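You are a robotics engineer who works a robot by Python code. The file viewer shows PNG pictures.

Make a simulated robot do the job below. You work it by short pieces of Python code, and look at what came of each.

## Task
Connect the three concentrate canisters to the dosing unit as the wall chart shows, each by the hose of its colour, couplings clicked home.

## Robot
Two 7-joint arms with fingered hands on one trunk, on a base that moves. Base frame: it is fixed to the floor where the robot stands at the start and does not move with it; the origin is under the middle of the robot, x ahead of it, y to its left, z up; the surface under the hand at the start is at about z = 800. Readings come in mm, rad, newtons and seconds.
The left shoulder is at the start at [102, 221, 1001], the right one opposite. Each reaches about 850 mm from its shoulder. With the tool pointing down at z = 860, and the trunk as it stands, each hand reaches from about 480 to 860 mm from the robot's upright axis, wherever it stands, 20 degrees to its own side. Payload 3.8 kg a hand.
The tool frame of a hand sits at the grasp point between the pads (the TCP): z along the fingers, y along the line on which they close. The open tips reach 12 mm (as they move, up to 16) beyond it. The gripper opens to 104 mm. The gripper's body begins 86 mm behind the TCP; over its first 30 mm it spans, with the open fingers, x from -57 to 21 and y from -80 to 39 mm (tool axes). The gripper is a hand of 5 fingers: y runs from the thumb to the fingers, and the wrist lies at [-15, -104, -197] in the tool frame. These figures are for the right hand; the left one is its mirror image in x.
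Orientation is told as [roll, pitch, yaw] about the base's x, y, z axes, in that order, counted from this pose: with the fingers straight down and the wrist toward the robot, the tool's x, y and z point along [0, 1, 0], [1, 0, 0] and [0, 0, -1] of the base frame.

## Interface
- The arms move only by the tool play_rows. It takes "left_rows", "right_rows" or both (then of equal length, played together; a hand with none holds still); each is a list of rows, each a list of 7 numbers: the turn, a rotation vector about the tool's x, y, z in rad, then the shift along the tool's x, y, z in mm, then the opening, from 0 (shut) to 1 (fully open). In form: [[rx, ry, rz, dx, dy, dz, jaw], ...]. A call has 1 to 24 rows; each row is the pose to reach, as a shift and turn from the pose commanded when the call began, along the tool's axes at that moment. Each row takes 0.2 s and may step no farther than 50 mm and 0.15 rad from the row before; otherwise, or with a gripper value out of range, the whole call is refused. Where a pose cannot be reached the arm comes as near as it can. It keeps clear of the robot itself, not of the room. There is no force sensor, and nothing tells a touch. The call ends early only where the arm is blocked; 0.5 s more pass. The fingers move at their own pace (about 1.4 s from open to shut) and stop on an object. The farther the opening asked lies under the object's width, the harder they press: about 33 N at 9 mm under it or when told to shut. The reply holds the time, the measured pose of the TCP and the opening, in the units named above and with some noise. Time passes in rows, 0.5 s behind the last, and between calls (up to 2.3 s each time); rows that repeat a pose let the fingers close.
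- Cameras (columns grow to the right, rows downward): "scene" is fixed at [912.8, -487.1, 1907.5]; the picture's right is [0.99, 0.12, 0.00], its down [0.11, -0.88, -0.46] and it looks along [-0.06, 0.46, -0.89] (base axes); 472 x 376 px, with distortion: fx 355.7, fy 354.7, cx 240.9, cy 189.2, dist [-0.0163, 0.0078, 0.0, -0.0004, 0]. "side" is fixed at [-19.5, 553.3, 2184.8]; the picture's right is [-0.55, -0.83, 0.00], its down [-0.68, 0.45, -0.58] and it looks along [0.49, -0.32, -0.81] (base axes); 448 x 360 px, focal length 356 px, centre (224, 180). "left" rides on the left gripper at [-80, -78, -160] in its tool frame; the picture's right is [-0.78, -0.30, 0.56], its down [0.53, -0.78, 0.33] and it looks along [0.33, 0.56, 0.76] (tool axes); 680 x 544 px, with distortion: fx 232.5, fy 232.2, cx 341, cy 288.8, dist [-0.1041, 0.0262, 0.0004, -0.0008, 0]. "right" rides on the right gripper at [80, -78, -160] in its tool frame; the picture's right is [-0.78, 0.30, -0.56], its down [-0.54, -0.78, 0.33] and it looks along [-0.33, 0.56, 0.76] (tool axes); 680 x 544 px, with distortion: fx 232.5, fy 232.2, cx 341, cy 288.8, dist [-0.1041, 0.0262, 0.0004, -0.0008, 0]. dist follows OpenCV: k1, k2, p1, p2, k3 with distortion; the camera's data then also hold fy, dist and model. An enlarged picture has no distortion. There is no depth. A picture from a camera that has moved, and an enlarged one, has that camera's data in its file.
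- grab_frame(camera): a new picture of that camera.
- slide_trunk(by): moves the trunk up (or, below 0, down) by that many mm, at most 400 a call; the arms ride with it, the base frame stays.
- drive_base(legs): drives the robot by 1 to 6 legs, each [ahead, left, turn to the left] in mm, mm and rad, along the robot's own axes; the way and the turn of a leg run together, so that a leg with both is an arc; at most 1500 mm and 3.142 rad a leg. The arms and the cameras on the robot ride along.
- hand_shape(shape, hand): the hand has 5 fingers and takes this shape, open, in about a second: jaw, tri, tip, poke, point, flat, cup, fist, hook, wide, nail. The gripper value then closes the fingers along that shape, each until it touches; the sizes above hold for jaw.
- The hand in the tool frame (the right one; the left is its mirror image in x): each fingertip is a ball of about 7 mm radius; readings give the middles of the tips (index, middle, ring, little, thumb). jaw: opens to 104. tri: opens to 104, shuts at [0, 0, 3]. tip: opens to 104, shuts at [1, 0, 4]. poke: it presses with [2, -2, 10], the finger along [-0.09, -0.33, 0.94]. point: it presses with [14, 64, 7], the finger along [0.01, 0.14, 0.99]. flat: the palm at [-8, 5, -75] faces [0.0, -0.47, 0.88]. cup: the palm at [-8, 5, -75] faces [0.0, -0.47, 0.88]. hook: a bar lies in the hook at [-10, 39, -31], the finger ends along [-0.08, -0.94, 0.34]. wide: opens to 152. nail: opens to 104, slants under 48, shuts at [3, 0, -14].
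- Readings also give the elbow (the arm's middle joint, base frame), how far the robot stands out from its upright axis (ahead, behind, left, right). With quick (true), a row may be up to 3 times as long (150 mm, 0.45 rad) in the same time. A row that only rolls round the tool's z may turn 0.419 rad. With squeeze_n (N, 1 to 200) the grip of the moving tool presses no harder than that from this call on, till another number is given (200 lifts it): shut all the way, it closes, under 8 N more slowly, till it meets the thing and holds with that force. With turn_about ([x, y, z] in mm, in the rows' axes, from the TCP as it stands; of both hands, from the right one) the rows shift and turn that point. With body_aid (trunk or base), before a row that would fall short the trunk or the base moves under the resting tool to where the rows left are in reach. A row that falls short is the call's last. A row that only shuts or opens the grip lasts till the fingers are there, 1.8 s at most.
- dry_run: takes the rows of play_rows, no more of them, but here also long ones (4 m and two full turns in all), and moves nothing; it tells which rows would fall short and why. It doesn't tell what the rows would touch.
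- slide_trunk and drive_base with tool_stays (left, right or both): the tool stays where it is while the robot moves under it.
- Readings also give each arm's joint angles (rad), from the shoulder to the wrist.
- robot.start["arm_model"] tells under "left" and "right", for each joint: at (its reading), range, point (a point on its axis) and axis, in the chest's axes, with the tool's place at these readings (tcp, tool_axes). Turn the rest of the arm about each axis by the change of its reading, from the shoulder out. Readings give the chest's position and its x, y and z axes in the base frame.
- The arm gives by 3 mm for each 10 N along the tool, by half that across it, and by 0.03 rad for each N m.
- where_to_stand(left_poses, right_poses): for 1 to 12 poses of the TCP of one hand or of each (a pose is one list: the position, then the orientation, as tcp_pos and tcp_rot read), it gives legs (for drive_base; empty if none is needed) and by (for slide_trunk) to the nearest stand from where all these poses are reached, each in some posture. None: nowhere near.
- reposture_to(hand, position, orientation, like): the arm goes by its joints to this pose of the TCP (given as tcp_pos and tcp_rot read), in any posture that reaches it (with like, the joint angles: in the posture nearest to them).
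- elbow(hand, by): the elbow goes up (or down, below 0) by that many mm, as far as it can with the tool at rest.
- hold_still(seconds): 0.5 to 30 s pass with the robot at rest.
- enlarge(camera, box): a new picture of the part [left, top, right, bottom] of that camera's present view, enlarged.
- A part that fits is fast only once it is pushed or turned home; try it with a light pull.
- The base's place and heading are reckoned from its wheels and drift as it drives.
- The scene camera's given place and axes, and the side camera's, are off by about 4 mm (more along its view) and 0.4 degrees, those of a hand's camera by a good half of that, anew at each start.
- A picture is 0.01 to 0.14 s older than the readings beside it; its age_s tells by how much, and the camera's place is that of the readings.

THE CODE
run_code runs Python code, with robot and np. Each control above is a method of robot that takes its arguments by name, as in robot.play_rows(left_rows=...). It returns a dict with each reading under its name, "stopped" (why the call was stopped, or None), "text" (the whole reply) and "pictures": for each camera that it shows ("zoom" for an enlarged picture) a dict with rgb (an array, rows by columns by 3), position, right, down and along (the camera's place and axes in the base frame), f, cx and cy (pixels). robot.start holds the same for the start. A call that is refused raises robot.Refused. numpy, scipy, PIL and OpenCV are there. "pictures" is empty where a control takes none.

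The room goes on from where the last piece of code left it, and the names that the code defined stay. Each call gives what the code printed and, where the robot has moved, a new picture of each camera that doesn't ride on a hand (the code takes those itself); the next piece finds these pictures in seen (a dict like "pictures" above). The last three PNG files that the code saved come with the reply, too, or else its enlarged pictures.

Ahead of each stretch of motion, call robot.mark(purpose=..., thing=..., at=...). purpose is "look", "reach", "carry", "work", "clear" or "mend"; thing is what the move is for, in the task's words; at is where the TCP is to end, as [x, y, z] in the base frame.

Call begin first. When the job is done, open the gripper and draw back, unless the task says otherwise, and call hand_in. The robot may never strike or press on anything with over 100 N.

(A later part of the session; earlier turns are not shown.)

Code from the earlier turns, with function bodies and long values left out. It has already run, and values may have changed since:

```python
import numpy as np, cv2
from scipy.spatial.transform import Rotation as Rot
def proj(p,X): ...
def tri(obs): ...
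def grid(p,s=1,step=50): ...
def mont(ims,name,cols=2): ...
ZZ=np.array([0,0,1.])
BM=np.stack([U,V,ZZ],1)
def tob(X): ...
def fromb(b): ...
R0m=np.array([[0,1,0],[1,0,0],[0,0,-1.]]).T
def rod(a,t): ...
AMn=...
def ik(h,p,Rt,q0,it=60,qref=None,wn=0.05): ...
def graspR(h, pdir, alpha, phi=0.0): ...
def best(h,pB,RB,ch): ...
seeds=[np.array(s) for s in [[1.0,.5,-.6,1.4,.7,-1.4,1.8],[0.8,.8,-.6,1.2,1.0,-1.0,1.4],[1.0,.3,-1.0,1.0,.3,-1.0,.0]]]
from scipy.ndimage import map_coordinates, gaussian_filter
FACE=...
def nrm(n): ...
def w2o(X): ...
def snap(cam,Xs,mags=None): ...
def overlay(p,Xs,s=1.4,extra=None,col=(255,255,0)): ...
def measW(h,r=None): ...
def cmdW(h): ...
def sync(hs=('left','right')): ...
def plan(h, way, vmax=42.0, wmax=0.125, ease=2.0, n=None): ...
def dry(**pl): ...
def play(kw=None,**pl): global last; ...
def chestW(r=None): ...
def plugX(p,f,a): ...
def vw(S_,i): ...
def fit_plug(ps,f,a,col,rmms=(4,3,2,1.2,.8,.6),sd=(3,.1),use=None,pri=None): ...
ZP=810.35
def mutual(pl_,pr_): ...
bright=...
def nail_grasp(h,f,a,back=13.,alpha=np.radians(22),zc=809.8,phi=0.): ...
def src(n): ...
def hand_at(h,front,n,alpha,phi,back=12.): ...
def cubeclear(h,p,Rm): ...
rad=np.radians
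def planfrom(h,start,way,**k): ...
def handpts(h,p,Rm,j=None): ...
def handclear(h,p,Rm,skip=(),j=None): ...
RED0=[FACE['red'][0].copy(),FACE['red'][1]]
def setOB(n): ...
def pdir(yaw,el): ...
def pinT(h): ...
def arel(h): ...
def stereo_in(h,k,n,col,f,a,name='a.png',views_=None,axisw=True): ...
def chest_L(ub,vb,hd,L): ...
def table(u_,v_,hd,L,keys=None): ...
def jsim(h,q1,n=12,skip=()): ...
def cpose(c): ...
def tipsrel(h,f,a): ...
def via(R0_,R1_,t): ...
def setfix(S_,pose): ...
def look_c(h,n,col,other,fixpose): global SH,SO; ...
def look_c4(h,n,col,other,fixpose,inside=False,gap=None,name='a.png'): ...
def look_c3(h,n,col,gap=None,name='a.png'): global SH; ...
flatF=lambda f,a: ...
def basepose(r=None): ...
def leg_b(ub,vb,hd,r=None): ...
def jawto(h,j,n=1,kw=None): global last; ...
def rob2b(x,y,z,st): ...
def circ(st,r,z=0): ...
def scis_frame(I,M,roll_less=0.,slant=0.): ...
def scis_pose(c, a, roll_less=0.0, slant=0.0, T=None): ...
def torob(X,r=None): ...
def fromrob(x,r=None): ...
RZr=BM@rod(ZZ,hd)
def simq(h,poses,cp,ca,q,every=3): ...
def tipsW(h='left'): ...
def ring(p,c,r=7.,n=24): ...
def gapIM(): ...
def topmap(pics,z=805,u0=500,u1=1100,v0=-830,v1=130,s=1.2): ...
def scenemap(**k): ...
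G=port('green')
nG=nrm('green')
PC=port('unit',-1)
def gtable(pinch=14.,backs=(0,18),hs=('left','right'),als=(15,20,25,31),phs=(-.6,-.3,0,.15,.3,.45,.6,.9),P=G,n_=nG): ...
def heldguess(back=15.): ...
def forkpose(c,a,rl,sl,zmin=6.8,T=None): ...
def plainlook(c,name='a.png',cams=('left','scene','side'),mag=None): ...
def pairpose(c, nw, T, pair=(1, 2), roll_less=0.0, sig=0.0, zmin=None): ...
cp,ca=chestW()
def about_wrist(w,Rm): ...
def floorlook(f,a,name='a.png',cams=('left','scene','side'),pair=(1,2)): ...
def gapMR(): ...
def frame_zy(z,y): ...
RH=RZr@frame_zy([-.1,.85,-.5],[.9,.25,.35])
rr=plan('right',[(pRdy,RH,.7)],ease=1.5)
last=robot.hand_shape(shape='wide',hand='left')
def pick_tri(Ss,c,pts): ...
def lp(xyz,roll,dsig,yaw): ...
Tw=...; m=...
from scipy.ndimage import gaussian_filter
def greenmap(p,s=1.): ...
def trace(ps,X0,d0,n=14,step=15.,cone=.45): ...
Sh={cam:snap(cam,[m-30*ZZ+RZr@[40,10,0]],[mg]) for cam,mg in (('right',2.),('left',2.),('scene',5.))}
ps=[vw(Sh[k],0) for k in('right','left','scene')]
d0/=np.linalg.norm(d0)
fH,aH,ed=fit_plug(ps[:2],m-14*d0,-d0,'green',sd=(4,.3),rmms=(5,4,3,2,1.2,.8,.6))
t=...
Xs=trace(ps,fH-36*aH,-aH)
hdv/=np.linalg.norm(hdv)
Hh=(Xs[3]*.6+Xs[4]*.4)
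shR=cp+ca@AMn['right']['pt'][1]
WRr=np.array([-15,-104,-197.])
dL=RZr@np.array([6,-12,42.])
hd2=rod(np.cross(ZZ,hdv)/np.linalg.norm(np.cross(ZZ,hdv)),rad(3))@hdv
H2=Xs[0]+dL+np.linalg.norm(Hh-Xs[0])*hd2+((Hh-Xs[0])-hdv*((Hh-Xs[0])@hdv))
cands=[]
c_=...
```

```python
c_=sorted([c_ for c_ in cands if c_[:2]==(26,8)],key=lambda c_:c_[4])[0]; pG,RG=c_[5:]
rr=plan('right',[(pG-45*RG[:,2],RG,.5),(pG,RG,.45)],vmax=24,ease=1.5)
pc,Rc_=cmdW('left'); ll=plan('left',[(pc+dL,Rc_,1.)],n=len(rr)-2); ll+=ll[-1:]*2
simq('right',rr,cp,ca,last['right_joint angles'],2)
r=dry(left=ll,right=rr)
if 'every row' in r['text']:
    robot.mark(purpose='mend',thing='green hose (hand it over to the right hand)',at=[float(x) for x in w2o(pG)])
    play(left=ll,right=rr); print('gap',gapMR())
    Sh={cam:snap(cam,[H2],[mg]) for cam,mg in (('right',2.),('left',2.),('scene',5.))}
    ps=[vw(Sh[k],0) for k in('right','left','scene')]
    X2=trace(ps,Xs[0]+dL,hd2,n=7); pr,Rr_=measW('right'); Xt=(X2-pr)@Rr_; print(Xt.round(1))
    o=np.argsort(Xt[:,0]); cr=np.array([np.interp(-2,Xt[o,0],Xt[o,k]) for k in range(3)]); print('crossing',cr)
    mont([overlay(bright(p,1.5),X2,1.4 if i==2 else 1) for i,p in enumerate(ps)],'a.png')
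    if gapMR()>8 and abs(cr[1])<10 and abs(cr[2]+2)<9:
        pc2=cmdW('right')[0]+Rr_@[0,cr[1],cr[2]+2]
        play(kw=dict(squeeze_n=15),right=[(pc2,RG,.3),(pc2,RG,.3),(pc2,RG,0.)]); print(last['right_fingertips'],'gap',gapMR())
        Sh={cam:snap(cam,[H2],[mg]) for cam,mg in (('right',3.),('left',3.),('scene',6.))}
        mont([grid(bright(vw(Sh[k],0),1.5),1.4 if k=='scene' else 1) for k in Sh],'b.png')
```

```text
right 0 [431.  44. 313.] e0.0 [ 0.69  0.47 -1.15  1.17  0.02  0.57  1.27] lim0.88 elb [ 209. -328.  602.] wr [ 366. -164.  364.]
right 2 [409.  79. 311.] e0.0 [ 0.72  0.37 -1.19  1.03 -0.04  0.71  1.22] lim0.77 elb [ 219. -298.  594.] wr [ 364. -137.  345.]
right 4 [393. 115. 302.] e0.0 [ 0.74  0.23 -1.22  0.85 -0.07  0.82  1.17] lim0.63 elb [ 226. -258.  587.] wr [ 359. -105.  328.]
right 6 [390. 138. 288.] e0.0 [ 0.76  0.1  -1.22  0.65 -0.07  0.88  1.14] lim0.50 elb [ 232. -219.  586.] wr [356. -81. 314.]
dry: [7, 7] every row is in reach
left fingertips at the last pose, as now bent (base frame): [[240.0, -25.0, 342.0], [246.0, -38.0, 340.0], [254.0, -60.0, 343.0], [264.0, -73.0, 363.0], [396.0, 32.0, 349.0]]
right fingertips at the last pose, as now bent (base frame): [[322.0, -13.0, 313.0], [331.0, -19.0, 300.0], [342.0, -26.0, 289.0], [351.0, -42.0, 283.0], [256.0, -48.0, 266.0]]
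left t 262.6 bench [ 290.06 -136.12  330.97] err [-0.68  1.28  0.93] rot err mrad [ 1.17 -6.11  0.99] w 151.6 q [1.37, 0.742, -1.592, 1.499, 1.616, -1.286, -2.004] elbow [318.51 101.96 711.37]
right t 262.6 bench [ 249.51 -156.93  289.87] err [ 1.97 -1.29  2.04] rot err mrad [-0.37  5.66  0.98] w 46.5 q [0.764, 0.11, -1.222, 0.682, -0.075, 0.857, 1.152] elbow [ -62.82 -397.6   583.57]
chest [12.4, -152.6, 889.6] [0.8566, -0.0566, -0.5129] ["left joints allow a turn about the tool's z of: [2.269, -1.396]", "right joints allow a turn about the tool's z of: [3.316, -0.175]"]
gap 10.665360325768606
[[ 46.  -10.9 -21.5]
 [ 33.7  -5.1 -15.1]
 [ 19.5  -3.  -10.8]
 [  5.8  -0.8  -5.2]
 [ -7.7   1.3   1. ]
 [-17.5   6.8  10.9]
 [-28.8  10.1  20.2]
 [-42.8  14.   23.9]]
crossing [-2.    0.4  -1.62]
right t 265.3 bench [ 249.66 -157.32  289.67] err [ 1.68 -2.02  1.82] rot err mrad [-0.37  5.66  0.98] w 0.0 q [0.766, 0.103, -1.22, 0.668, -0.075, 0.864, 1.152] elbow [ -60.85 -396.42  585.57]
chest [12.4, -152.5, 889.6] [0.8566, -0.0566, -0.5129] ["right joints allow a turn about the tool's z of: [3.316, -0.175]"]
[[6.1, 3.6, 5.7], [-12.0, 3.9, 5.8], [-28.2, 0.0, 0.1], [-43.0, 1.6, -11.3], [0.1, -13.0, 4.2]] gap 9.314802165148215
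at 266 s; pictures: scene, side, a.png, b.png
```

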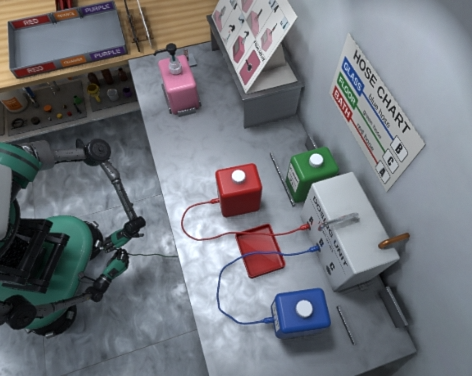

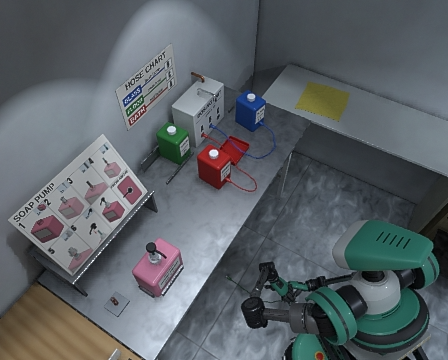

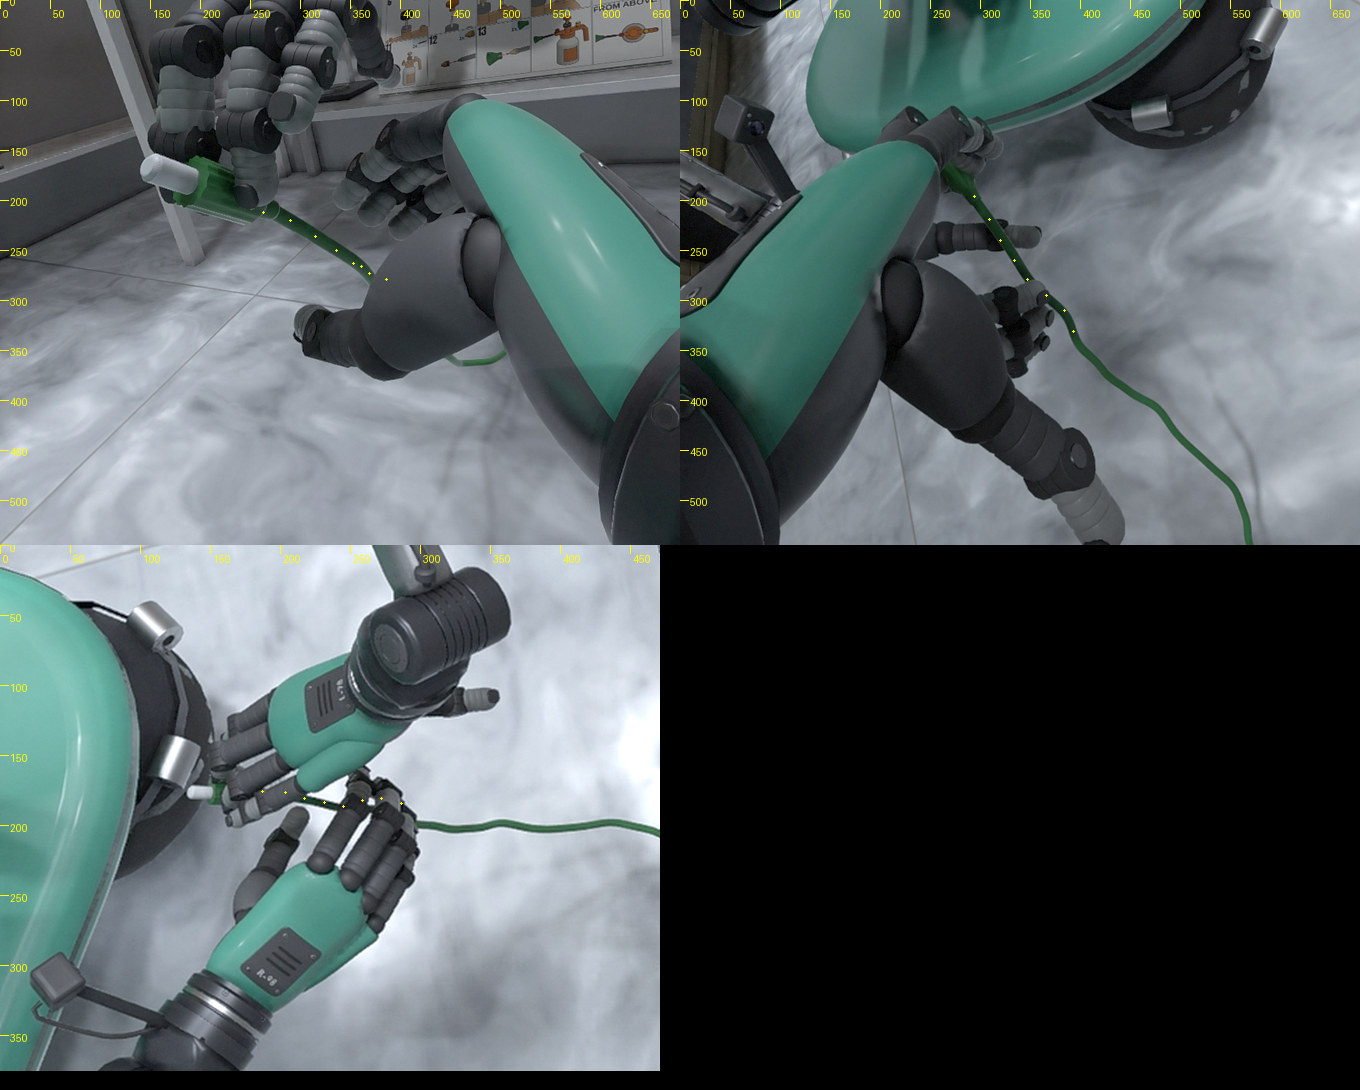

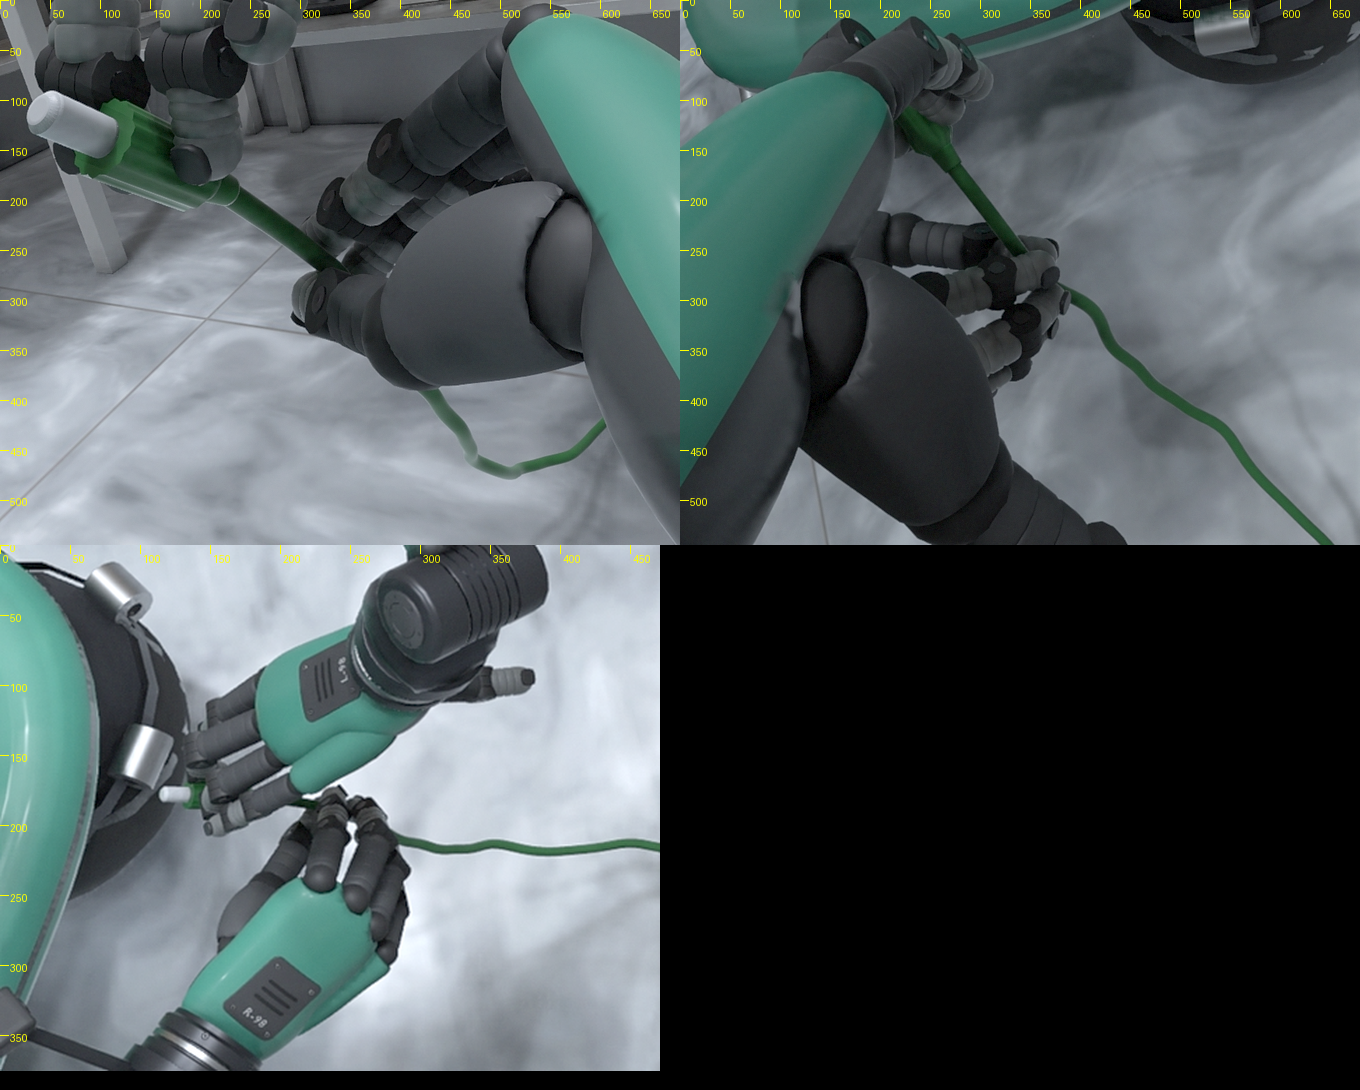

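```python
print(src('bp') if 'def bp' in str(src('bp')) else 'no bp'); print(seeds)
def bpose(p,Rm): return tob(p),BM.T@Rm
svF=FACE['red']; FACE['red']=RED0; setOB('red')
TGn={}
for h in('right','left'):
    for ph in (0,.3,.55): TGn['%sG%.1f'%(h[0],ph)]=(h,hand_at(h,G-5*nG,nG,rad(25),ph,16.))
for ph in (-.35,.3,.45): TGn['rC%.2f'%ph]=('right',hand_at('right',PC-5*nrm('unit'),nrm('unit'),rad(32),ph,16.))
for yw in (90,60): TGn['rPG%d'%yw]=('right',nail_grasp('right',fromb([660,-110,ZP]),pdir(yw,0),16,rad(25)))
for yw in (0,-30,-50): TGn['rPC%d'%yw]=('right',nail_grasp('right',fromb([710,-630,ZP]),pdir(yw,0),16,rad(25)))
for k,(h,(p,Rm)) in TGn.items(): print(k,handclear(h,p,Rm,skip=('bench',),j=.2 if 'P' in k else 0.),cubeclear(h,p,Rm))
for st in ((350,-387,-.134,346),(350,-387,.1,346),(350,-330,0.,346),(350,-330,.2,346)):
    ch=chest_L(*st); out=[]
    for k,(h,pr) in TGn.items():
        b_=best(h,*bpose(*pr),ch); out.append('%s:%s'%(k,'--' if b_ is None else '%.1f(%.1f)'%(b_[0],b_[1][6])))
    print(st,' '.join(out))
FACE['red']=svF; setOB('red')
```

```text
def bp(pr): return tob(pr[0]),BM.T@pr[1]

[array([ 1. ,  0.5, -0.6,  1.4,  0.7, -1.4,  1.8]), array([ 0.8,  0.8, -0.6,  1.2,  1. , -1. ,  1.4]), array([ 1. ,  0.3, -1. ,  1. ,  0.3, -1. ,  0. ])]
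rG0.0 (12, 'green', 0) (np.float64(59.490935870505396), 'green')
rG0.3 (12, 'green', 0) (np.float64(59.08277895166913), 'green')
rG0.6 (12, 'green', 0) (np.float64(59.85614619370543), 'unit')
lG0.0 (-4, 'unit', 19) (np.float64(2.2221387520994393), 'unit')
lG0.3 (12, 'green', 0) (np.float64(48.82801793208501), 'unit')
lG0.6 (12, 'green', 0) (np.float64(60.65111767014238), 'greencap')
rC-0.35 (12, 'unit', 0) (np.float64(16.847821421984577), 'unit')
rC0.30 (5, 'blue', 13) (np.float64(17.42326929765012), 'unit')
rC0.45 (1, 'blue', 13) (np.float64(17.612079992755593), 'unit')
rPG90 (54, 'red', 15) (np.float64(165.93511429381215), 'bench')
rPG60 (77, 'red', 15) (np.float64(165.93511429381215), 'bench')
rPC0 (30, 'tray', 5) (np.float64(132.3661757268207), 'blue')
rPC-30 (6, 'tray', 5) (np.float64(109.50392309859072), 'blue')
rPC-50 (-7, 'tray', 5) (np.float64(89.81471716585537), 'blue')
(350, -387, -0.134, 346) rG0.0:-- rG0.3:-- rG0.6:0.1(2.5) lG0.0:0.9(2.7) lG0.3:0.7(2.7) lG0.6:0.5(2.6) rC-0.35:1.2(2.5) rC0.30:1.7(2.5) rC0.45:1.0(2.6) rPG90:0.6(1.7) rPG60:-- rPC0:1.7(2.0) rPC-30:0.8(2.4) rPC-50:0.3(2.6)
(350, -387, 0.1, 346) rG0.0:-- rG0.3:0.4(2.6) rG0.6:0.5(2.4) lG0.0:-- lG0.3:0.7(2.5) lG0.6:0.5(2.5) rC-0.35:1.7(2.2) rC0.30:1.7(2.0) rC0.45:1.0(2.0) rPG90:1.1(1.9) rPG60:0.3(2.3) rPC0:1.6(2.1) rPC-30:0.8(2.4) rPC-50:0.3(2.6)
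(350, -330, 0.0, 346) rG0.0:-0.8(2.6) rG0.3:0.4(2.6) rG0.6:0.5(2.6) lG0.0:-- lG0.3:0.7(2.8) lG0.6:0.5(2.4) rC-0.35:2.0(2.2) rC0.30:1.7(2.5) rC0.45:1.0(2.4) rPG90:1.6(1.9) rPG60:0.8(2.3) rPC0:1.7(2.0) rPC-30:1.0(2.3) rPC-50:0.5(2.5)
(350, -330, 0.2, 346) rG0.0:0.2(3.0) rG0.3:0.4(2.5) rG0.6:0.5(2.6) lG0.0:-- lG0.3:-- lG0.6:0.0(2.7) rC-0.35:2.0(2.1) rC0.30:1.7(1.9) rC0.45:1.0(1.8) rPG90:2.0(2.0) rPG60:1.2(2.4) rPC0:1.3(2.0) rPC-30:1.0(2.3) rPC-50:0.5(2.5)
at 266 s; pictures: none, as the robot has not moved
```

```python
FACE['red']=RED0; setOB('red')
TGn['rG0.4']=('right',hand_at('right',G-5*nG,nG,rad(25),.42,16.))
for al in (18,): 
    for ph in (.15,.3,.42): TGn['r18G%.1f'%ph]=('right',hand_at('right',G-5*nG,nG,rad(al),ph,16.))
for st in ((340,-340,.15,346),(340,-340,.15,420),(340,-340,.15,280),(340,-280,.15,346),(300,-340,.15,346),(340,-400,.3,346)):
    ch=chest_L(*st); print(st)
    for k in ('rG0.3','rG0.4','r18G0.1','r18G0.3','rPG90','rC0.30','rPC-30'):
        h,pr=TGn[k]; b_=best(h,*bpose(*pr),ch)
        print('   ',k,'--' if b_ is None else ('%.1f'%b_[0],b_[1].round(2).tolist(),round(b_[2][0]),b_[2][1],b_[3][3].round().tolist()))
FACE['red']=svF; setOB('red')
```

```text
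(340, -340, 0.15, 346)
    rG0.3 ('0.4', [0.67, -0.08, -0.56, 1.0, -0.25, -1.55, 2.43], 11, 'red', [578.0, -488.0, 1055.0])
    rG0.4 ('0.5', [0.58, -0.13, -0.37, 1.1, -0.32, -1.49, 2.33], 13, 'red', [558.0, -481.0, 1042.0])
    r18G0.1 ('0.8', [0.91, -0.07, -0.9, 0.74, 0.07, -1.62, 2.49], 25, 'red', [619.0, -479.0, 1101.0])
    r18G0.3 ('1.1', [0.76, -0.06, -0.62, 0.91, -0.09, -1.59, 2.38], 28, 'red', [598.0, -490.0, 1073.0])
    rPG90 ('1.8', [0.67, 0.14, -1.6, 1.56, -0.11, -1.18, 2.01], 80, 'red', [567.0, -541.0, 1037.0])
    rC0.30 ('1.7', [0.43, 0.76, -0.61, 1.48, 0.26, -1.29, 2.46], 43, 'blue', [530.0, -727.0, 1078.0])
    rPC-30 --
(340, -340, 0.15, 420)
    rG0.3 ('0.1', [0.83, -0.1, -0.93, 0.53, 0.07, -1.25, 2.65], 11, 'red', [600.0, -472.0, 1166.0])
    rG0.4 ('0.5', [0.66, -0.13, -0.47, 0.71, -0.24, -1.23, 2.48], 13, 'red', [573.0, -477.0, 1137.0])
    r18G0.1 --
    r18G0.3 ('-1.0', [0.97, -0.22, -0.91, 0.2, 0.19, -1.16, 2.49], 28, 'red', [611.0, -435.0, 1204.0])
    rPG90 ('1.5', [0.55, 0.06, -1.6, 1.26, -0.23, -0.97, 2.08], 80, 'red', [533.0, -521.0, 1098.0])
    rC0.30 ('1.7', [0.4, 0.58, -0.57, 1.19, 0.11, -1.1, 2.42], 43, 'blue', [526.0, -685.0, 1125.0])
    rPC-30 ('1.3', [-0.19, -0.01, -0.07, 1.58, -0.76, -1.6, 2.52], 84, 'tray', [358.0, -556.0, 1057.0])
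(340, -340, 0.15, 280)
    rG0.3 ('0.4', [0.88, 0.16, -0.9, 1.27, 0.17, -1.77, 2.61], 11, 'red', [630.0, -543.0, 1013.0])
    rG0.4 ('0.5', [0.83, 0.2, -0.85, 1.34, 0.23, -1.71, 2.62], 13, 'red', [624.0, -559.0, 1006.0])
    r18G0.1 ('0.8', [1.26, 0.17, -1.46, 1.07, 0.73, -1.74, 2.75], 25, 'red', [679.0, -534.0, 1095.0])
    r18G0.3 ('1.0', [1.13, 0.25, -1.25, 1.19, 0.63, -1.71, 2.71], 28, 'red', [668.0, -560.0, 1069.0])
    rPG90 ('1.9', [0.81, 0.17, -1.6, 1.79, -0.01, -1.37, 1.99], 70, 'red', [602.0, -544.0, 986.0])
    rC0.30 ('1.7', [0.32, 0.12, 0.18, 1.69, -0.29, -1.47, 1.76], 43, 'blue', [508.0, -580.0, 930.0])
    rPC-30 --
(340, -280, 0.15, 346)
    rG0.3 ('0.4', [0.74, 0.25, -0.88, 1.19, 0.15, -1.57, 2.58], 11, 'red', [601.0, -514.0, 1066.0])
    rG0.4 ('0.5', [0.7, 0.29, -0.82, 1.25, 0.22, -1.51, 2.57], 13, 'red', [593.0, -529.0, 1061.0])
    r18G0.1 ('1.0', [0.88, 0.18, -1.02, 1.0, 0.24, -1.66, 2.52], 25, 'red', [624.0, -488.0, 1092.0])
    r18G0.3 ('1.1', [0.8, 0.23, -0.88, 1.11, 0.25, -1.6, 2.47], 28, 'red', [612.0, -507.0, 1077.0])
    rPG90 ('2.5', [0.59, 0.34, -1.54, 1.75, -0.16, -1.16, 1.96], 80, 'red', [554.0, -542.0, 1032.0])
    rC0.30 ('1.7', [0.26, 0.27, 0.17, 1.43, -0.16, -1.24, 1.82], 43, 'blue', [496.0, -565.0, 1007.0])
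    rPC-30 ('1.2', [-0.25, -0.04, 0.12, 1.9, -0.77, -1.63, 2.23], 84, 'tray', [339.0, -494.0, 985.0])
(300, -340, 0.15, 346)
    rG0.3 ('0.4', [0.94, -0.03, -0.9, 0.68, 0.14, -1.41, 2.57], 11, 'red', [587.0, -487.0, 1109.0])
    rG0.4 ('0.5', [0.89, 0.04, -0.85, 0.82, 0.2, -1.38, 2.56], 13, 'red', [584.0, -510.0, 1096.0])
    r18G0.1 --
    r18G0.3 ('-0.0', [1.05, -0.08, -0.98, 0.5, 0.32, -1.39, 2.46], 28, 'red', [598.0, -470.0, 1136.0])
    rPG90 ('1.8', [0.72, 0.14, -1.57, 1.48, -0.05, -1.1, 1.97], 80, 'red', [539.0, -538.0, 1046.0])
    rC0.30 ('1.7', [0.57, 0.67, -0.64, 1.27, 0.25, -1.24, 2.38], 43, 'blue', [520.0, -700.0, 1079.0])
    rPC-30 ('1.0', [-0.1, -0.1, 0.01, 1.75, -0.86, -1.7, 2.29], 84, 'tray', [342.0, -529.0, 982.0])
(340, -400, 0.3, 346)
    rG0.3 ('0.4', [0.81, 0.09, -0.88, 1.0, 0.12, -1.61, 2.72], 11, 'red', [636.0, -545.0, 1078.0])
    rG0.4 ('0.5', [0.58, -0.12, -0.33, 1.1, -0.34, -1.53, 2.44], 13, 'red', [579.0, -512.0, 1041.0])
    r18G0.1 ('0.7', [0.94, -0.03, -0.93, 0.72, 0.16, -1.66, 2.6], 25, 'red', [645.0, -504.0, 1107.0])
    r18G0.3 ('1.1', [0.86, 0.08, -0.87, 0.92, 0.22, -1.63, 2.61], 28, 'red', [644.0, -538.0, 1090.0])
    rPG90 ('1.5', [0.67, 0.05, -1.54, 1.42, -0.11, -1.22, 2.07], 80, 'red', [588.0, -539.0, 1038.0])
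    rC0.30 ('1.7', [0.15, 0.17, 0.14, 1.62, -0.31, -1.37, 2.01], 43, 'blue', [500.0, -639.0, 992.0])
    rPC-30 ('0.7', [-0.28, -0.14, -0.04, 1.91, -0.89, -1.79, 2.43], 84, 'tray', [354.0, -582.0, 990.0])
at 266 s; pictures: none, as the robot has not moved
```

```python
cp,ca=chestW(); pl0,Rl0=cmdW('left'); pr0,Rr0=cmdW('right')
RLp=RZr@rod(ZZ,rad(-95))@R0m
off=-hd2*48
l1=plan('left',[(pl0+off,Rl0,1.)],n=4,ease=1.)
l2=planfrom('left',l1[-1],[(pl0+off+RZr@[0,70,70],via(Rl0,RLp,.3),1.),(fromrob([400,380,560]),RLp,1.)],n=12)
RRh=RZr@frame_zy([.25,.85,-.46],[.96,-.28,0])
r1=[(pr0,Rr0,0.)]*6
r2=plan('right',[(fromrob([450,110,400]),via(Rr0,RRh,.4),0.),(fromrob([480,40,620]),RRh,0.)],n=14)
ll=l1+l2; ll+=ll[-1:]*(len(r1+r2)-len(ll)); rr=r1+r2
qL=simq('left',ll,cp,ca,last['left_joint angles'],3); qR=simq('right',rr,cp,ca,last['right_joint angles'],3)
print([mutual(a,b_)[0] for a,b_ in zip(ll,rr)])
b,hd=basepose()
for L in (100,220,346):
    cb,cab=chest_L(b[0],b[1],hd,L); qL=simq('left',[(ll[-1][0]+L*ZZ,RLp,1)],fromb(cb),BM@cab,qL); qR=simq('right',[(rr[-1][0]+L*ZZ,RRh,1)],fromb(cb),BM@cab,qR)
r=dry(left=ll,right=rr)
```

```text
left 0 [415. 173. 336.] e0.0 [ 1.37  0.75 -1.59  1.52  1.62 -1.29 -1.99] lim0.71 elb [328. 400. 712.] wr [514. 193. 536.]
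left 3 [393. 165. 369.] e0.0 [ 1.39  0.83 -1.59  1.71  1.61 -1.3  -1.88] lim0.70 elb [321. 418. 725.] wr [492. 185. 568.]
left 6 [392. 212. 417.] e0.0 [ 1.41  1.08 -1.52  1.87  1.71 -1.27 -1.81] lim0.64 elb [281. 467. 765.] wr [484. 254. 617.]
left 9 [394. 278. 478.] e0.0 [ 1.43  1.41 -1.43  2.    1.9  -1.21 -1.78] lim0.52 elb [217. 506. 824.] wr [466. 350. 677.]
left 12 [397. 341. 531.] e0.0 [ 1.46  1.67 -1.39  2.01  2.12 -1.17 -1.78] lim0.50 elb [158. 516. 874.] wr [442. 434. 729.]
left 15 [400. 380. 560.] e0.0 [ 1.49  1.8  -1.38  1.98  2.24 -1.16 -1.76] lim0.53 elb [127. 514. 896.] wr [424. 483. 757.]
left 18 [400. 380. 560.] e0.0 [ 1.49  1.8  -1.38  1.98  2.24 -1.16 -1.76] lim0.53 elb [127. 514. 896.] wr [424. 483. 757.]
left 19 [400. 380. 560.] e0.0 [ 1.49  1.8  -1.38  1.98  2.24 -1.16 -1.76] lim0.53 elb [127. 514. 896.] wr [424. 483. 757.]
right 0 [390. 139. 288.] e0.0 [ 0.77  0.09 -1.22  0.65 -0.08  0.88  1.14] lim0.49 elb [ 232. -218.  586.] wr [357. -81. 314.]
right 3 [390. 139. 288.] e0.0 [ 0.77  0.09 -1.22  0.65 -0.08  0.88  1.14] lim0.49 elb [ 232. -218.  586.] wr [357. -81. 314.]
right 6 [394. 137. 294.] e0.0 [ 0.75  0.13 -1.21  0.73 -0.07  0.83  1.16] lim0.53 elb [ 229. -229.  585.] wr [358. -82. 320.]
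right 9 [438. 121. 364.] e0.0 [ 0.65  0.36 -1.09  1.28  0.04  0.43  1.22] lim0.76 elb [ 201. -298.  590.] wr [364. -87. 397.]
right 12 [459.  93. 447.] e0.0 [ 0.44  0.48 -0.86  1.76  0.13  0.04  1.2 ] lim0.75 elb [ 148. -333.  599.] wr [352. -98. 493.]
right 15 [472.  66. 533.] e0.0 [ 0.22  0.42 -0.63  2.14  0.1  -0.35  1.22] lim0.37 elb [  93. -323.  602.] wr [ 340. -104.  593.]
right 18 [480.  42. 613.] e0.0 [ 0.14  0.28 -0.54  2.42  0.   -0.74  1.28] lim0.09 elb [  69. -285.  597.] wr [ 329. -105.  689.]
right 19 [480.  40. 620.] e0.0 [ 0.14  0.26 -0.54  2.45 -0.01 -0.78  1.28] lim0.07 elb [  69. -280.  596.] wr [ 328. -105.  698.]
[26, 37, 50, 57, 64, 87, 111, 129, 146, 162, 177, 194, 213, 233, 249, 257, 263, 272, 279, 282]
left 0 [400. 380. 660.] e0.0 [ 1.38  1.59 -1.47  1.77  2.2  -1.18 -1.74] lim0.67 elb [125. 513. 991.] wr [424. 483. 857.]
right 0 [480.  40. 720.] e0.0 [ 0.11  0.28 -0.52  2.24  0.08 -0.71  1.32] lim0.27 elb [  66. -287.  717.] wr [ 328. -105.  798.]
left 0 [400. 380. 780.] e0.0 [ 1.29  1.41 -1.56  1.56  2.2  -1.2  -1.76] lim0.66 elb [ 123.  504. 1109.] wr [424. 483. 977.]
right 0 [480.  40. 840.] e0.0 [ 0.09  0.29 -0.54  2.05  0.16 -0.66  1.34] lim0.46 elb [  63. -290.  855.] wr [ 328. -105.  918.]
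left 0 [400. 380. 906.] e0.0 [ 1.23  1.29 -1.61  1.42  2.22 -1.22 -1.79] lim0.64 elb [ 122.  494. 1233.] wr [ 424.  483. 1103.]
right 0 [480.  40. 966.] e0.0 [ 0.08  0.29 -0.55  1.94  0.2  -0.62  1.35] lim0.58 elb [  61. -290.  991.] wr [ 328. -105. 1044.]
dry: [20, 20] every row is in reach
left fingertips at the last pose, as now bent (base frame): [[294.0, 126.0, 574.0], [308.0, 124.0, 573.0], [330.0, 120.0, 577.0], [346.0, 123.0, 599.0], [325.0, 289.0, 575.0]]
right fingertips at the last pose, as now bent (base frame): [[378.0, -135.0, 622.0], [377.0, -139.0, 608.0], [370.0, -150.0, 597.0], [366.0, -168.0, 589.0], [367.0, -133.0, 619.0]]
at 267 s; pictures: scene, side
```

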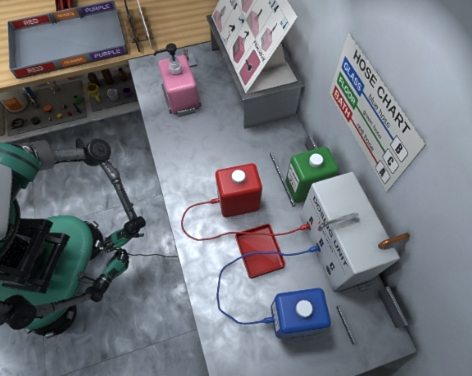

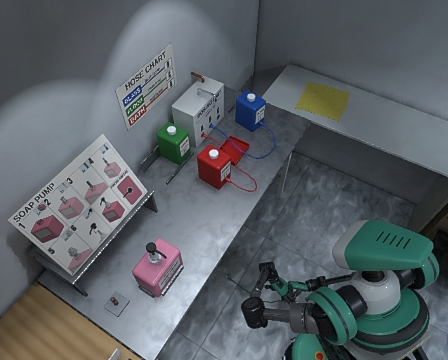

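```python
r2=plan('right',[(fromrob([445,115,380]),via(Rr0,RRh,.4),0.),(fromrob([470,70,490]),RRh,0.)],n=10)
rr=r1+r2; ll=(l1+l2)[:len(rr)]; assert len(l1+l2)==len(rr)
r=dry(left=ll,right=rr)
if 'every row' in r['text']:
    robot.mark(purpose='mend',thing='green hose (carry it back to the bench)',at=[float(x) for x in w2o(rr[-1][0])])
    play(left=ll,right=rr); print(last['right_fingertips'],'gap',gapMR())
    pr,Rr_=measW('right'); Sh={cam:snap(cam,[pr+15*Rr_[:,0]],[mg]) for cam,mg in (('right',2.5),('left',3.),('scene',5.),('side',5.))}
    mont([grid(bright(vw(Sh[k],0),1.5),1.4 if k in('scene','side') else 1) for k in Sh],'a.png')
```

```text
dry: [16, 16] every row is in reach
left fingertips at the last pose, as now bent (base frame): [[294.0, 126.0, 574.0], [308.0, 124.0, 573.0], [330.0, 120.0, 577.0], [346.0, 123.0, 599.0], [325.0, 289.0, 575.0]]
right fingertips at the last pose, as now bent (base frame): [[370.0, -105.0, 492.0], [369.0, -109.0, 478.0], [362.0, -120.0, 467.0], [358.0, -137.0, 459.0], [359.0, -103.0, 489.0]]
left t 271.4 bench [367.11  55.82 559.47] err [-4.36  3.79 -0.53] rot err mrad [-4.97 -3.92  5.07] w 151.5 q [1.525, 1.819, -1.417, 1.997, 2.238, -1.159, -1.761] elbow [190.32 302.81 897.17]
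right t 271.4 bench [ 287.07 -254.76  490.77] err [ 1.76 -0.89  0.77] rot err mrad [-3.53  3.42 -5.43] w 0.0 q [0.12, 0.262, -0.62, 2.059, -0.265, -0.391, 1.504] elbow [-242.33 -362.77  600.57]
chest [12.1, -152.4, 889.7] [0.8568, -0.0567, -0.5126] ["left joints allow a turn about the tool's z of: [2.094, -1.222]", "right joints allow a turn about the tool's z of: [0.0, -5.236]"]
[[1.8, 1.7, 3.1], [-12.4, 2.5, 6.3], [-28.2, 0.0, 0.1], [-43.0, 1.6, -11.3], [-1.3, -10.8, 4.3]] gap 2.856156145456179
at 272 s; pictures: scene, side, a.png
```

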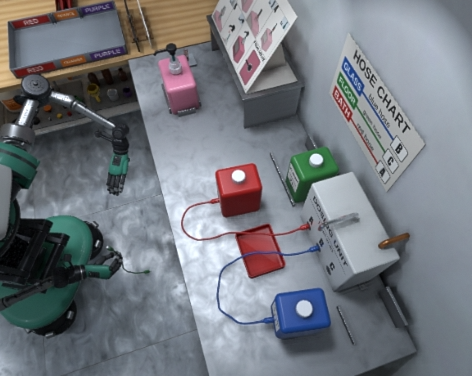

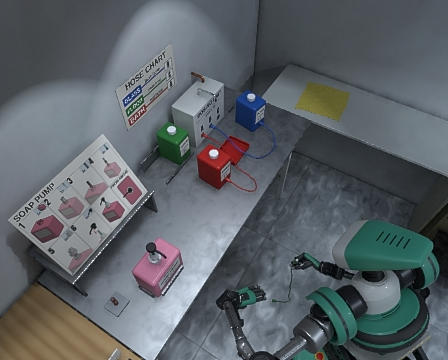

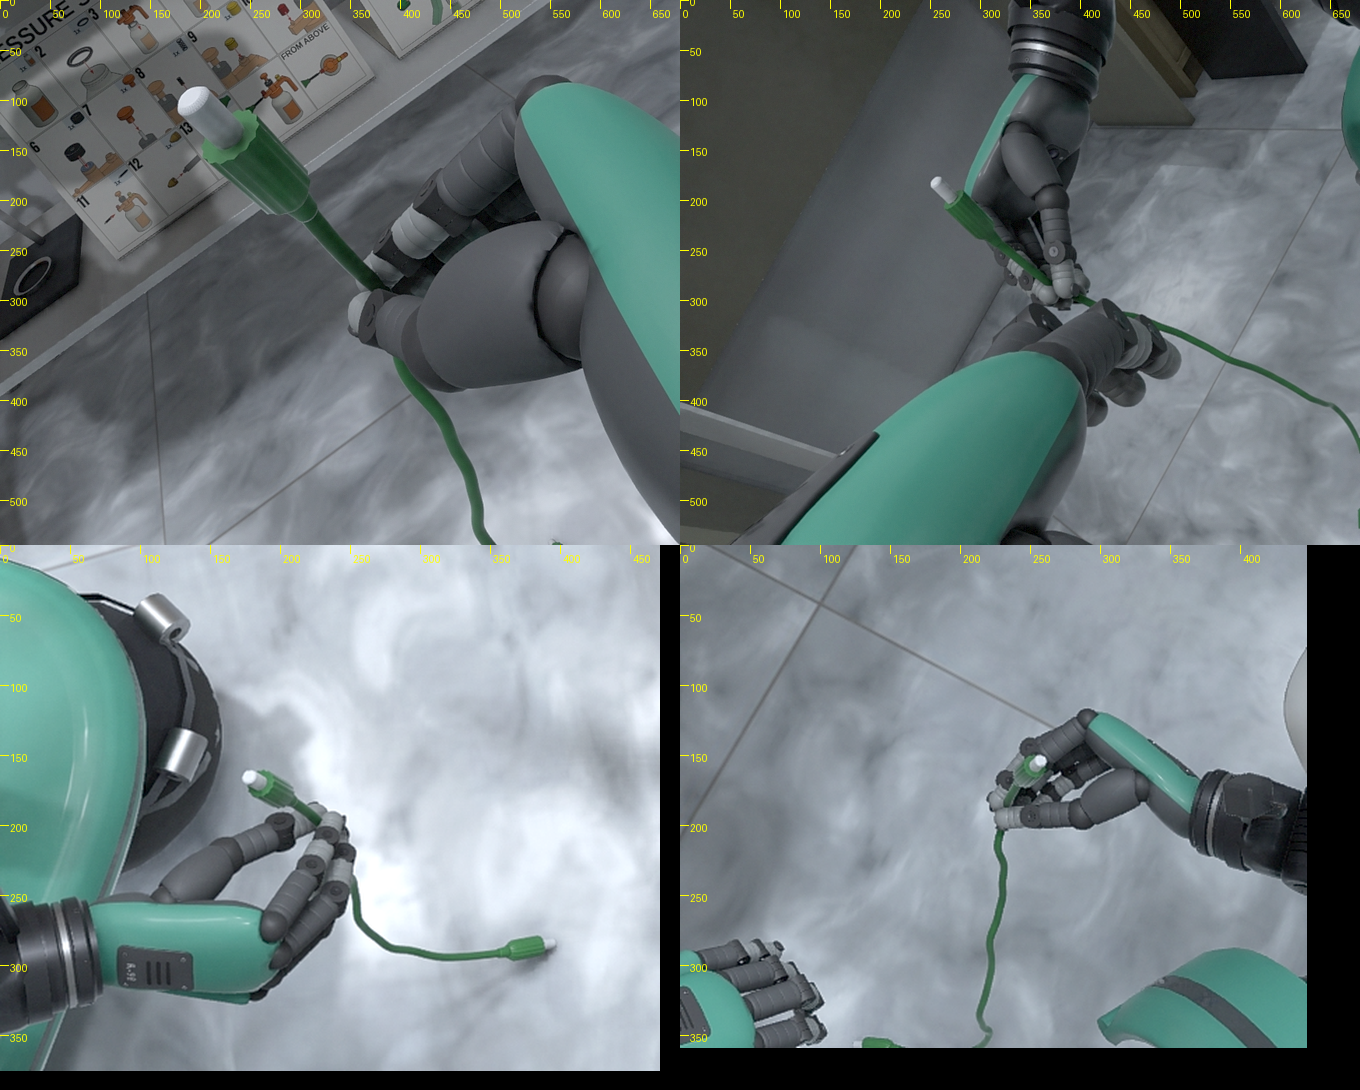

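```python
last=robot.slide_trunk(by=346); sync(); print(last['text'])
for h in('left','right'): print(h,torob(measW(h)[0]))
pr,Rr_=measW('right'); Sh={cam:snap(cam,[pr-dz*ZZ],[mg]) for cam,mg,dz in (('right',2.5,-15),('left',1.3,250),('scene',3.,200),('side',3.,200))}
mont([grid(bright(vw(Sh[k],0),1.5),1.4 if k in('scene','side') else 1) for k in Sh],'a.png')
```

```text
time_s: 276.4
left_tcp_pos: [312.0, 208.6, 904.8]
left_tcp_rot: [0.012, -0.002, -1.724]
left_gripper_width: 151.5
left_shape: wide
left_fingertips: [[-6.3, 82.9, -14.6], [11.3, 84.3, -12.2], [27.3, 84.5, -17.5], [46.3, 77.1, -37.7], [0.3, -82.8, -15.2]]
left_joint angles: [0.719, 1.281, -0.97, 1.457, 2.042, -1.311, -1.714]
left_elbow: [26.4, 342.6, 1197.4]
right_tcp_pos: [366.8, -107.3, 835.0]
right_tcp_rot: [1.087, 0.001, -0.358]
right_gripper_width: 0.0
right_shape: jaw
right_fingertips: [[1.8, 1.7, 3.1], [-12.4, 2.5, 6.3], [-28.2, 0.0, 0.1], [-43.0, 1.6, -11.3], [-1.3, -10.8, 4.3]]
right_joint angles: [0.093, 0.229, -0.686, 1.543, -0.103, -0.267, 1.604]
right_elbow: [-64.5, -418.5, 986.3]
trunk travel left (down, up): [-346.0, 110.0]
robot x, y, heading: [-109.0, -146.1, -0.067]
stands out: [503.0, 384.0, 554.0, 349.0]
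chest position: [-126.4, -142.7, 1272.7]
chest axes: [[0.9972, -0.0659, -0.0354], [0.066, 0.9978, -0.0002], [0.0353, -0.0022, 0.9994]]
left [396.31 382.09 904.67]
right [472.13  70.57 834.87]
at 278 s; pictures: scene, side, a.png
```

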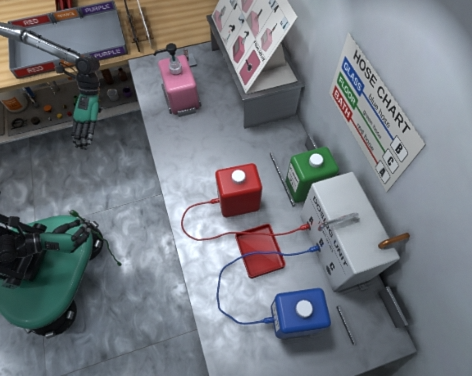

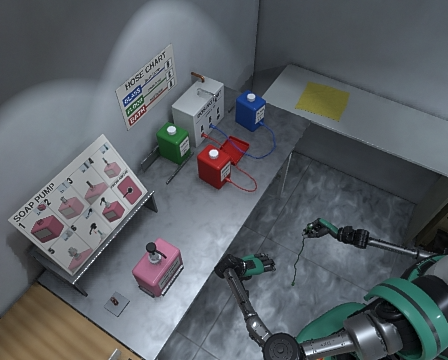

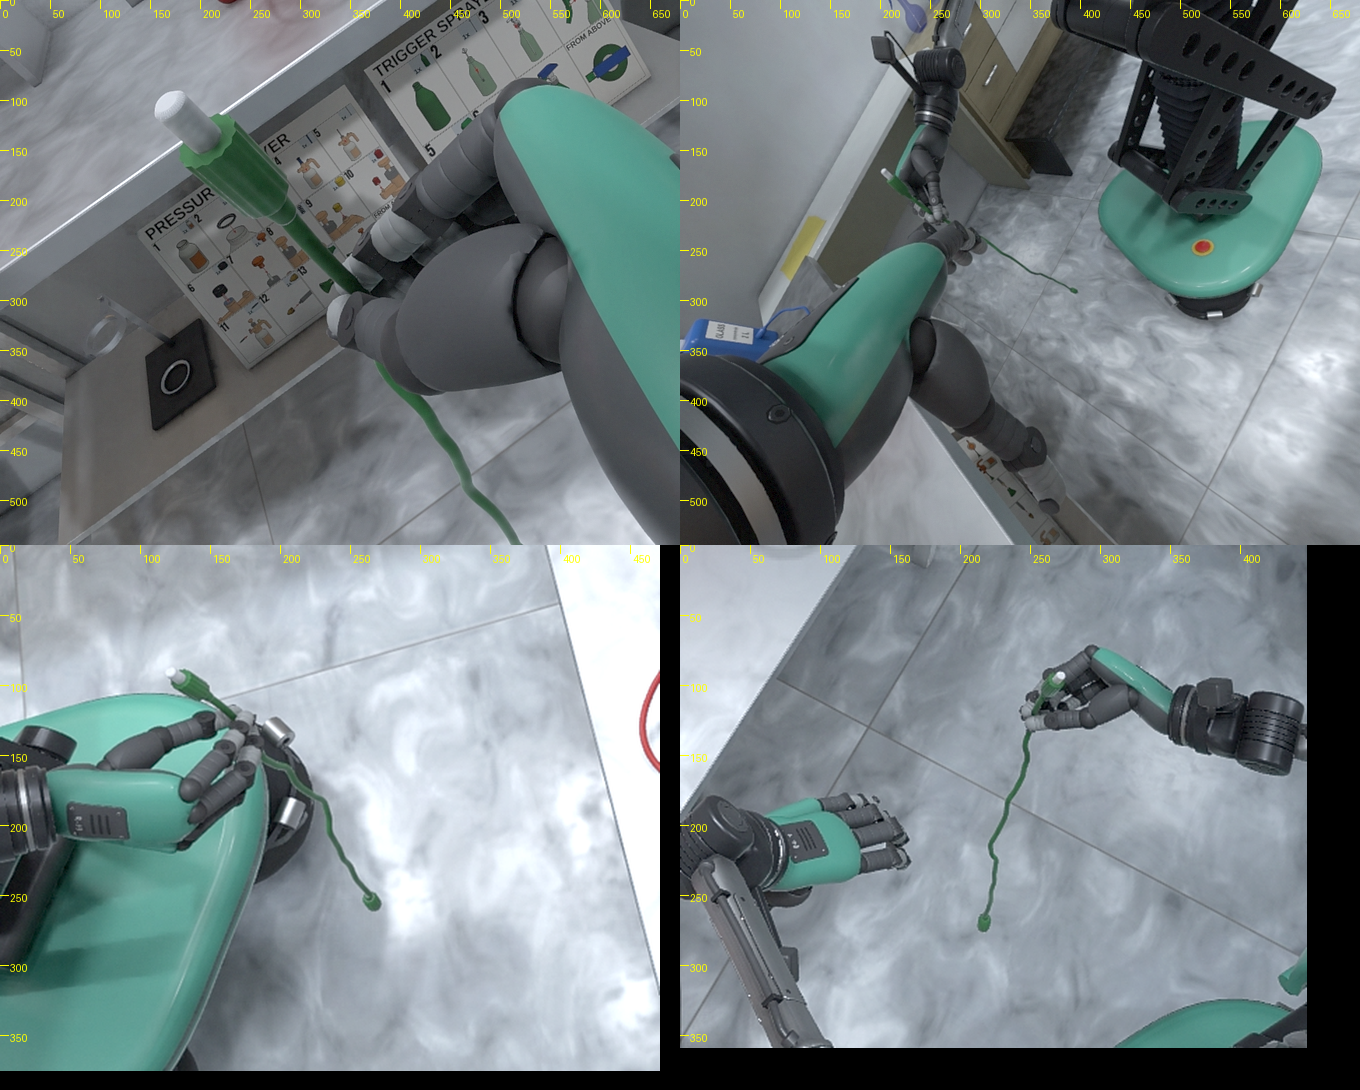

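```python
Xlow,e=tri([(vw(Sh['scene'],0),(373+.5)/1.4-.5,(903-545+.5)/1.4-.5),(vw(Sh['side'],0),(984-680+.5)/1.4-.5,(924-545+.5)/1.4-.5)]); print('low plug',torob(Xlow),e,'below TCP',pr[2]-Xlow[2])
pRr=vw(Sh['right'],0); pSc=vw(Sh['scene'],0); pSd=vw(Sh['side'],0)
Xtip,e=tri([(pRr,172,105),(pSc,172/1.4,(672-545)/1.4),(pSd,(1060-680)/1.4,(678-545)/1.4)]); print('top tip in tool',(Xtip-pr)@Rr_,e)
a0=(Xtip-pr)/np.linalg.norm(Xtip-pr); fT,aT,ed=fit_plug([pRr],Xtip-14*a0,a0,'green',sd=(5,.3),rmms=(5,4,3,2,1.2,.8,.6)); print('plug in tool',(fT-pr)@Rr_,aT@Rr_)
STUB=((fT-pr)@Rr_,aT@Rr_)
ST=(340,-290,.15); cb,cab=chest_L(*ST,346); cpS,caS=fromb(cb),BM@cab
def bR(z,y): return BM@frame_zy(z,y)
R_hi=bR([-.15,.85,-.45],[.98,.17,0])
R_end=BM@rod(ZZ,rad(-100))@R0m
for p,Rm in ((fromb([680,-70,1400]),R_hi),(fromb([680,-100,1400]),R_hi),(fromb([645,-595,818]),R_end)):
    q,e,ps=ik('right',caS.T@(p-cpS),caS.T@Rm,[1.2,.3,-1.5,1.5,0,-.5,2.],it=100); psb=tob(ps@caS.T+cpS)
    print(tob(p),'e%.1f'%e,q,'elb',psb[3].round(),'wr',psb[5].round(),'robot',((tob(p)-[*ST[:2],0])@rod(ZZ,ST[2])).round())
```

```text
low plug [422.62  58.66 331.84] [3.84, 3.84] below TCP 503.02551762172817
top tip in tool [ 82.94 -12.85 -53.09] [1.41, 0.97, 1.55]
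plug fit n [69] med 0.32 sd [0.75 0.55 0.45 0.54 1.07]
plug in tool [ 73.97 -10.54 -46.16] [ 0.84 -0.12 -0.53]
[ 680.  -70. 1400.] e0.0 [ 1.84  0.44 -1.14  2.02  1.15 -1.09  2.15] elb [ 671. -564. 1351.] wr [ 609. -267. 1478.] robot [ 369.  167. 1400.]
[ 680. -100. 1400.] e0.0 [ 1.85  0.55 -1.13  2.1   1.21 -1.07  2.13] elb [ 663. -596. 1350.] wr [ 609. -297. 1478.] robot [ 365.  137. 1400.]
[ 645. -595.  818.] e0.0 [ 0.51  1.18 -1.24  2.09  0.7  -1.82  2.9 ] elb [ 504. -750. 1155.] wr [ 648. -490. 1015.] robot [ 256. -347.  818.]
at 278 s; pictures: none, as the robot has not moved
```

```python
FACE['red']=RED0; setOB('red')
def endR(yaw,tilt): return graspR('right',pdir(yaw,0),rad(tilt),0.)
Rcan=BM@rod(ZZ,rad(-90-3))@R0m
TG2={'hi':('right',(fromb([690,-80,1370]),R_hi)),'end0':('right',(fromb([630,-600,822]),endR(-10,0))),'end15':('right',(fromb([630,-600,824]),endR(-10,-15))),
 'PG':('right',nail_grasp('right',fromb([675,-70,ZP]),pdir(85,0),16,rad(21))),'PC':('right',nail_grasp('right',fromb([705,-630,ZP]),pdir(-30,0),16,rad(25))),
 'G':('right',hand_at('right',G-5*nG,nG,rad(20),.35,16.)),'C':('right',hand_at('right',PC-5*nrm('unit'),nrm('unit'),rad(32),.3,16.)),
 'can':('left',(fromb([776,-326,950]),Rcan)),'can2':('left',(fromb([752,-311,955]),Rcan))}
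for st in ((340,-290,.15,346),(310,-290,.1,346),(320,-270,0.05,346),(300,-260,0.05,330),(320,-260,-.05,346)):
    ch=chest_L(*st); out=[]
    for k,(h,pr_) in TG2.items():
        b_=best(h,*bpose(*pr_),ch); out.append('%s:%s'%(k,'--' if b_ is None else '%.1f(q4 %.1f q6 %.1f q7 %.1f)'%(b_[0],b_[1][3],b_[1][5],b_[1][6])))
    print(st,'\n   ',' '.join(out))
FACE['red']=svF; setOB('red')
```

```text
(340, -290, 0.15, 346) 
    hi:1.4(q4 2.1 q6 -0.5 q7 2.4) end0:0.5(q4 2.1 q6 -1.9 q7 2.8) end15:0.8(q4 2.0 q6 -1.8 q7 2.8) PG:1.7(q4 1.5 q6 -1.3 q7 2.0) PC:1.1(q4 1.9 q6 -1.7 q7 2.3) G:1.0(q4 1.1 q6 -1.6 q7 2.5) C:1.7(q4 1.4 q6 -1.2 q7 1.8) can:2.4(q4 1.4 q6 -1.0 q7 -0.8) can2:2.7(q4 1.6 q6 -0.9 q7 -0.7)
(310, -290, 0.1, 346) 
    hi:1.8(q4 2.0 q6 -0.5 q7 2.3) end0:0.6(q4 2.0 q6 -1.8 q7 2.8) end15:0.9(q4 1.9 q6 -1.7 q7 2.7) PG:1.5(q4 1.4 q6 -1.2 q7 1.9) PC:1.1(q4 1.8 q6 -1.7 q7 2.3) G:1.0(q4 0.8 q6 -1.5 q7 2.2) C:1.7(q4 1.2 q6 -1.1 q7 2.5) can:2.4(q4 1.3 q6 -1.0 q7 -0.9) can2:2.7(q4 1.5 q6 -1.0 q7 -0.8)
(320, -270, 0.05, 346) 
    hi:1.7(q4 2.0 q6 -0.4 q7 2.3) end0:0.7(q4 2.0 q6 -1.8 q7 2.8) end15:1.0(q4 1.9 q6 -1.7 q7 2.7) PG:1.7(q4 1.5 q6 -1.2 q7 1.9) PC:1.2(q4 1.8 q6 -1.6 q7 2.2) G:1.0(q4 0.9 q6 -1.5 q7 2.2) C:1.7(q4 1.2 q6 -1.1 q7 2.4) can:2.5(q4 1.4 q6 -0.9 q7 -0.8) can2:2.8(q4 1.5 q6 -0.9 q7 -0.7)
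(300, -260, 0.05, 330) 
    hi:1.9(q4 2.0 q6 -0.5 q7 2.1) end0:0.8(q4 2.0 q6 -1.8 q7 2.8) end15:1.2(q4 1.8 q6 -1.7 q7 2.7) PG:1.8(q4 1.5 q6 -1.2 q7 1.9) PC:1.2(q4 1.8 q6 -1.6 q7 2.1) G:1.0(q4 0.8 q6 -1.5 q7 2.2) C:1.7(q4 1.1 q6 -1.1 q7 2.3) can:2.3(q4 1.3 q6 -1.0 q7 -0.8) can2:2.6(q4 1.5 q6 -1.0 q7 -0.7)
(320, -260, -0.05, 346) 
    hi:1.8(q4 2.0 q6 -0.4 q7 2.1) end0:0.8(q4 2.0 q6 -1.8 q7 2.8) end15:1.2(q4 1.8 q6 -1.6 q7 2.7) PG:1.5(q4 1.5 q6 -1.2 q7 1.8) PC:1.3(q4 1.7 q6 -1.6 q7 2.2) G:0.7(q4 0.7 q6 -1.4 q7 2.3) C:1.7(q4 1.1 q6 -1.0 q7 2.3) can:2.9(q4 1.5 q6 -0.9 q7 -0.7) can2:2.9(q4 1.6 q6 -1.1 q7 -0.6)
at 278 s; pictures: none, as the robot has not moved
```

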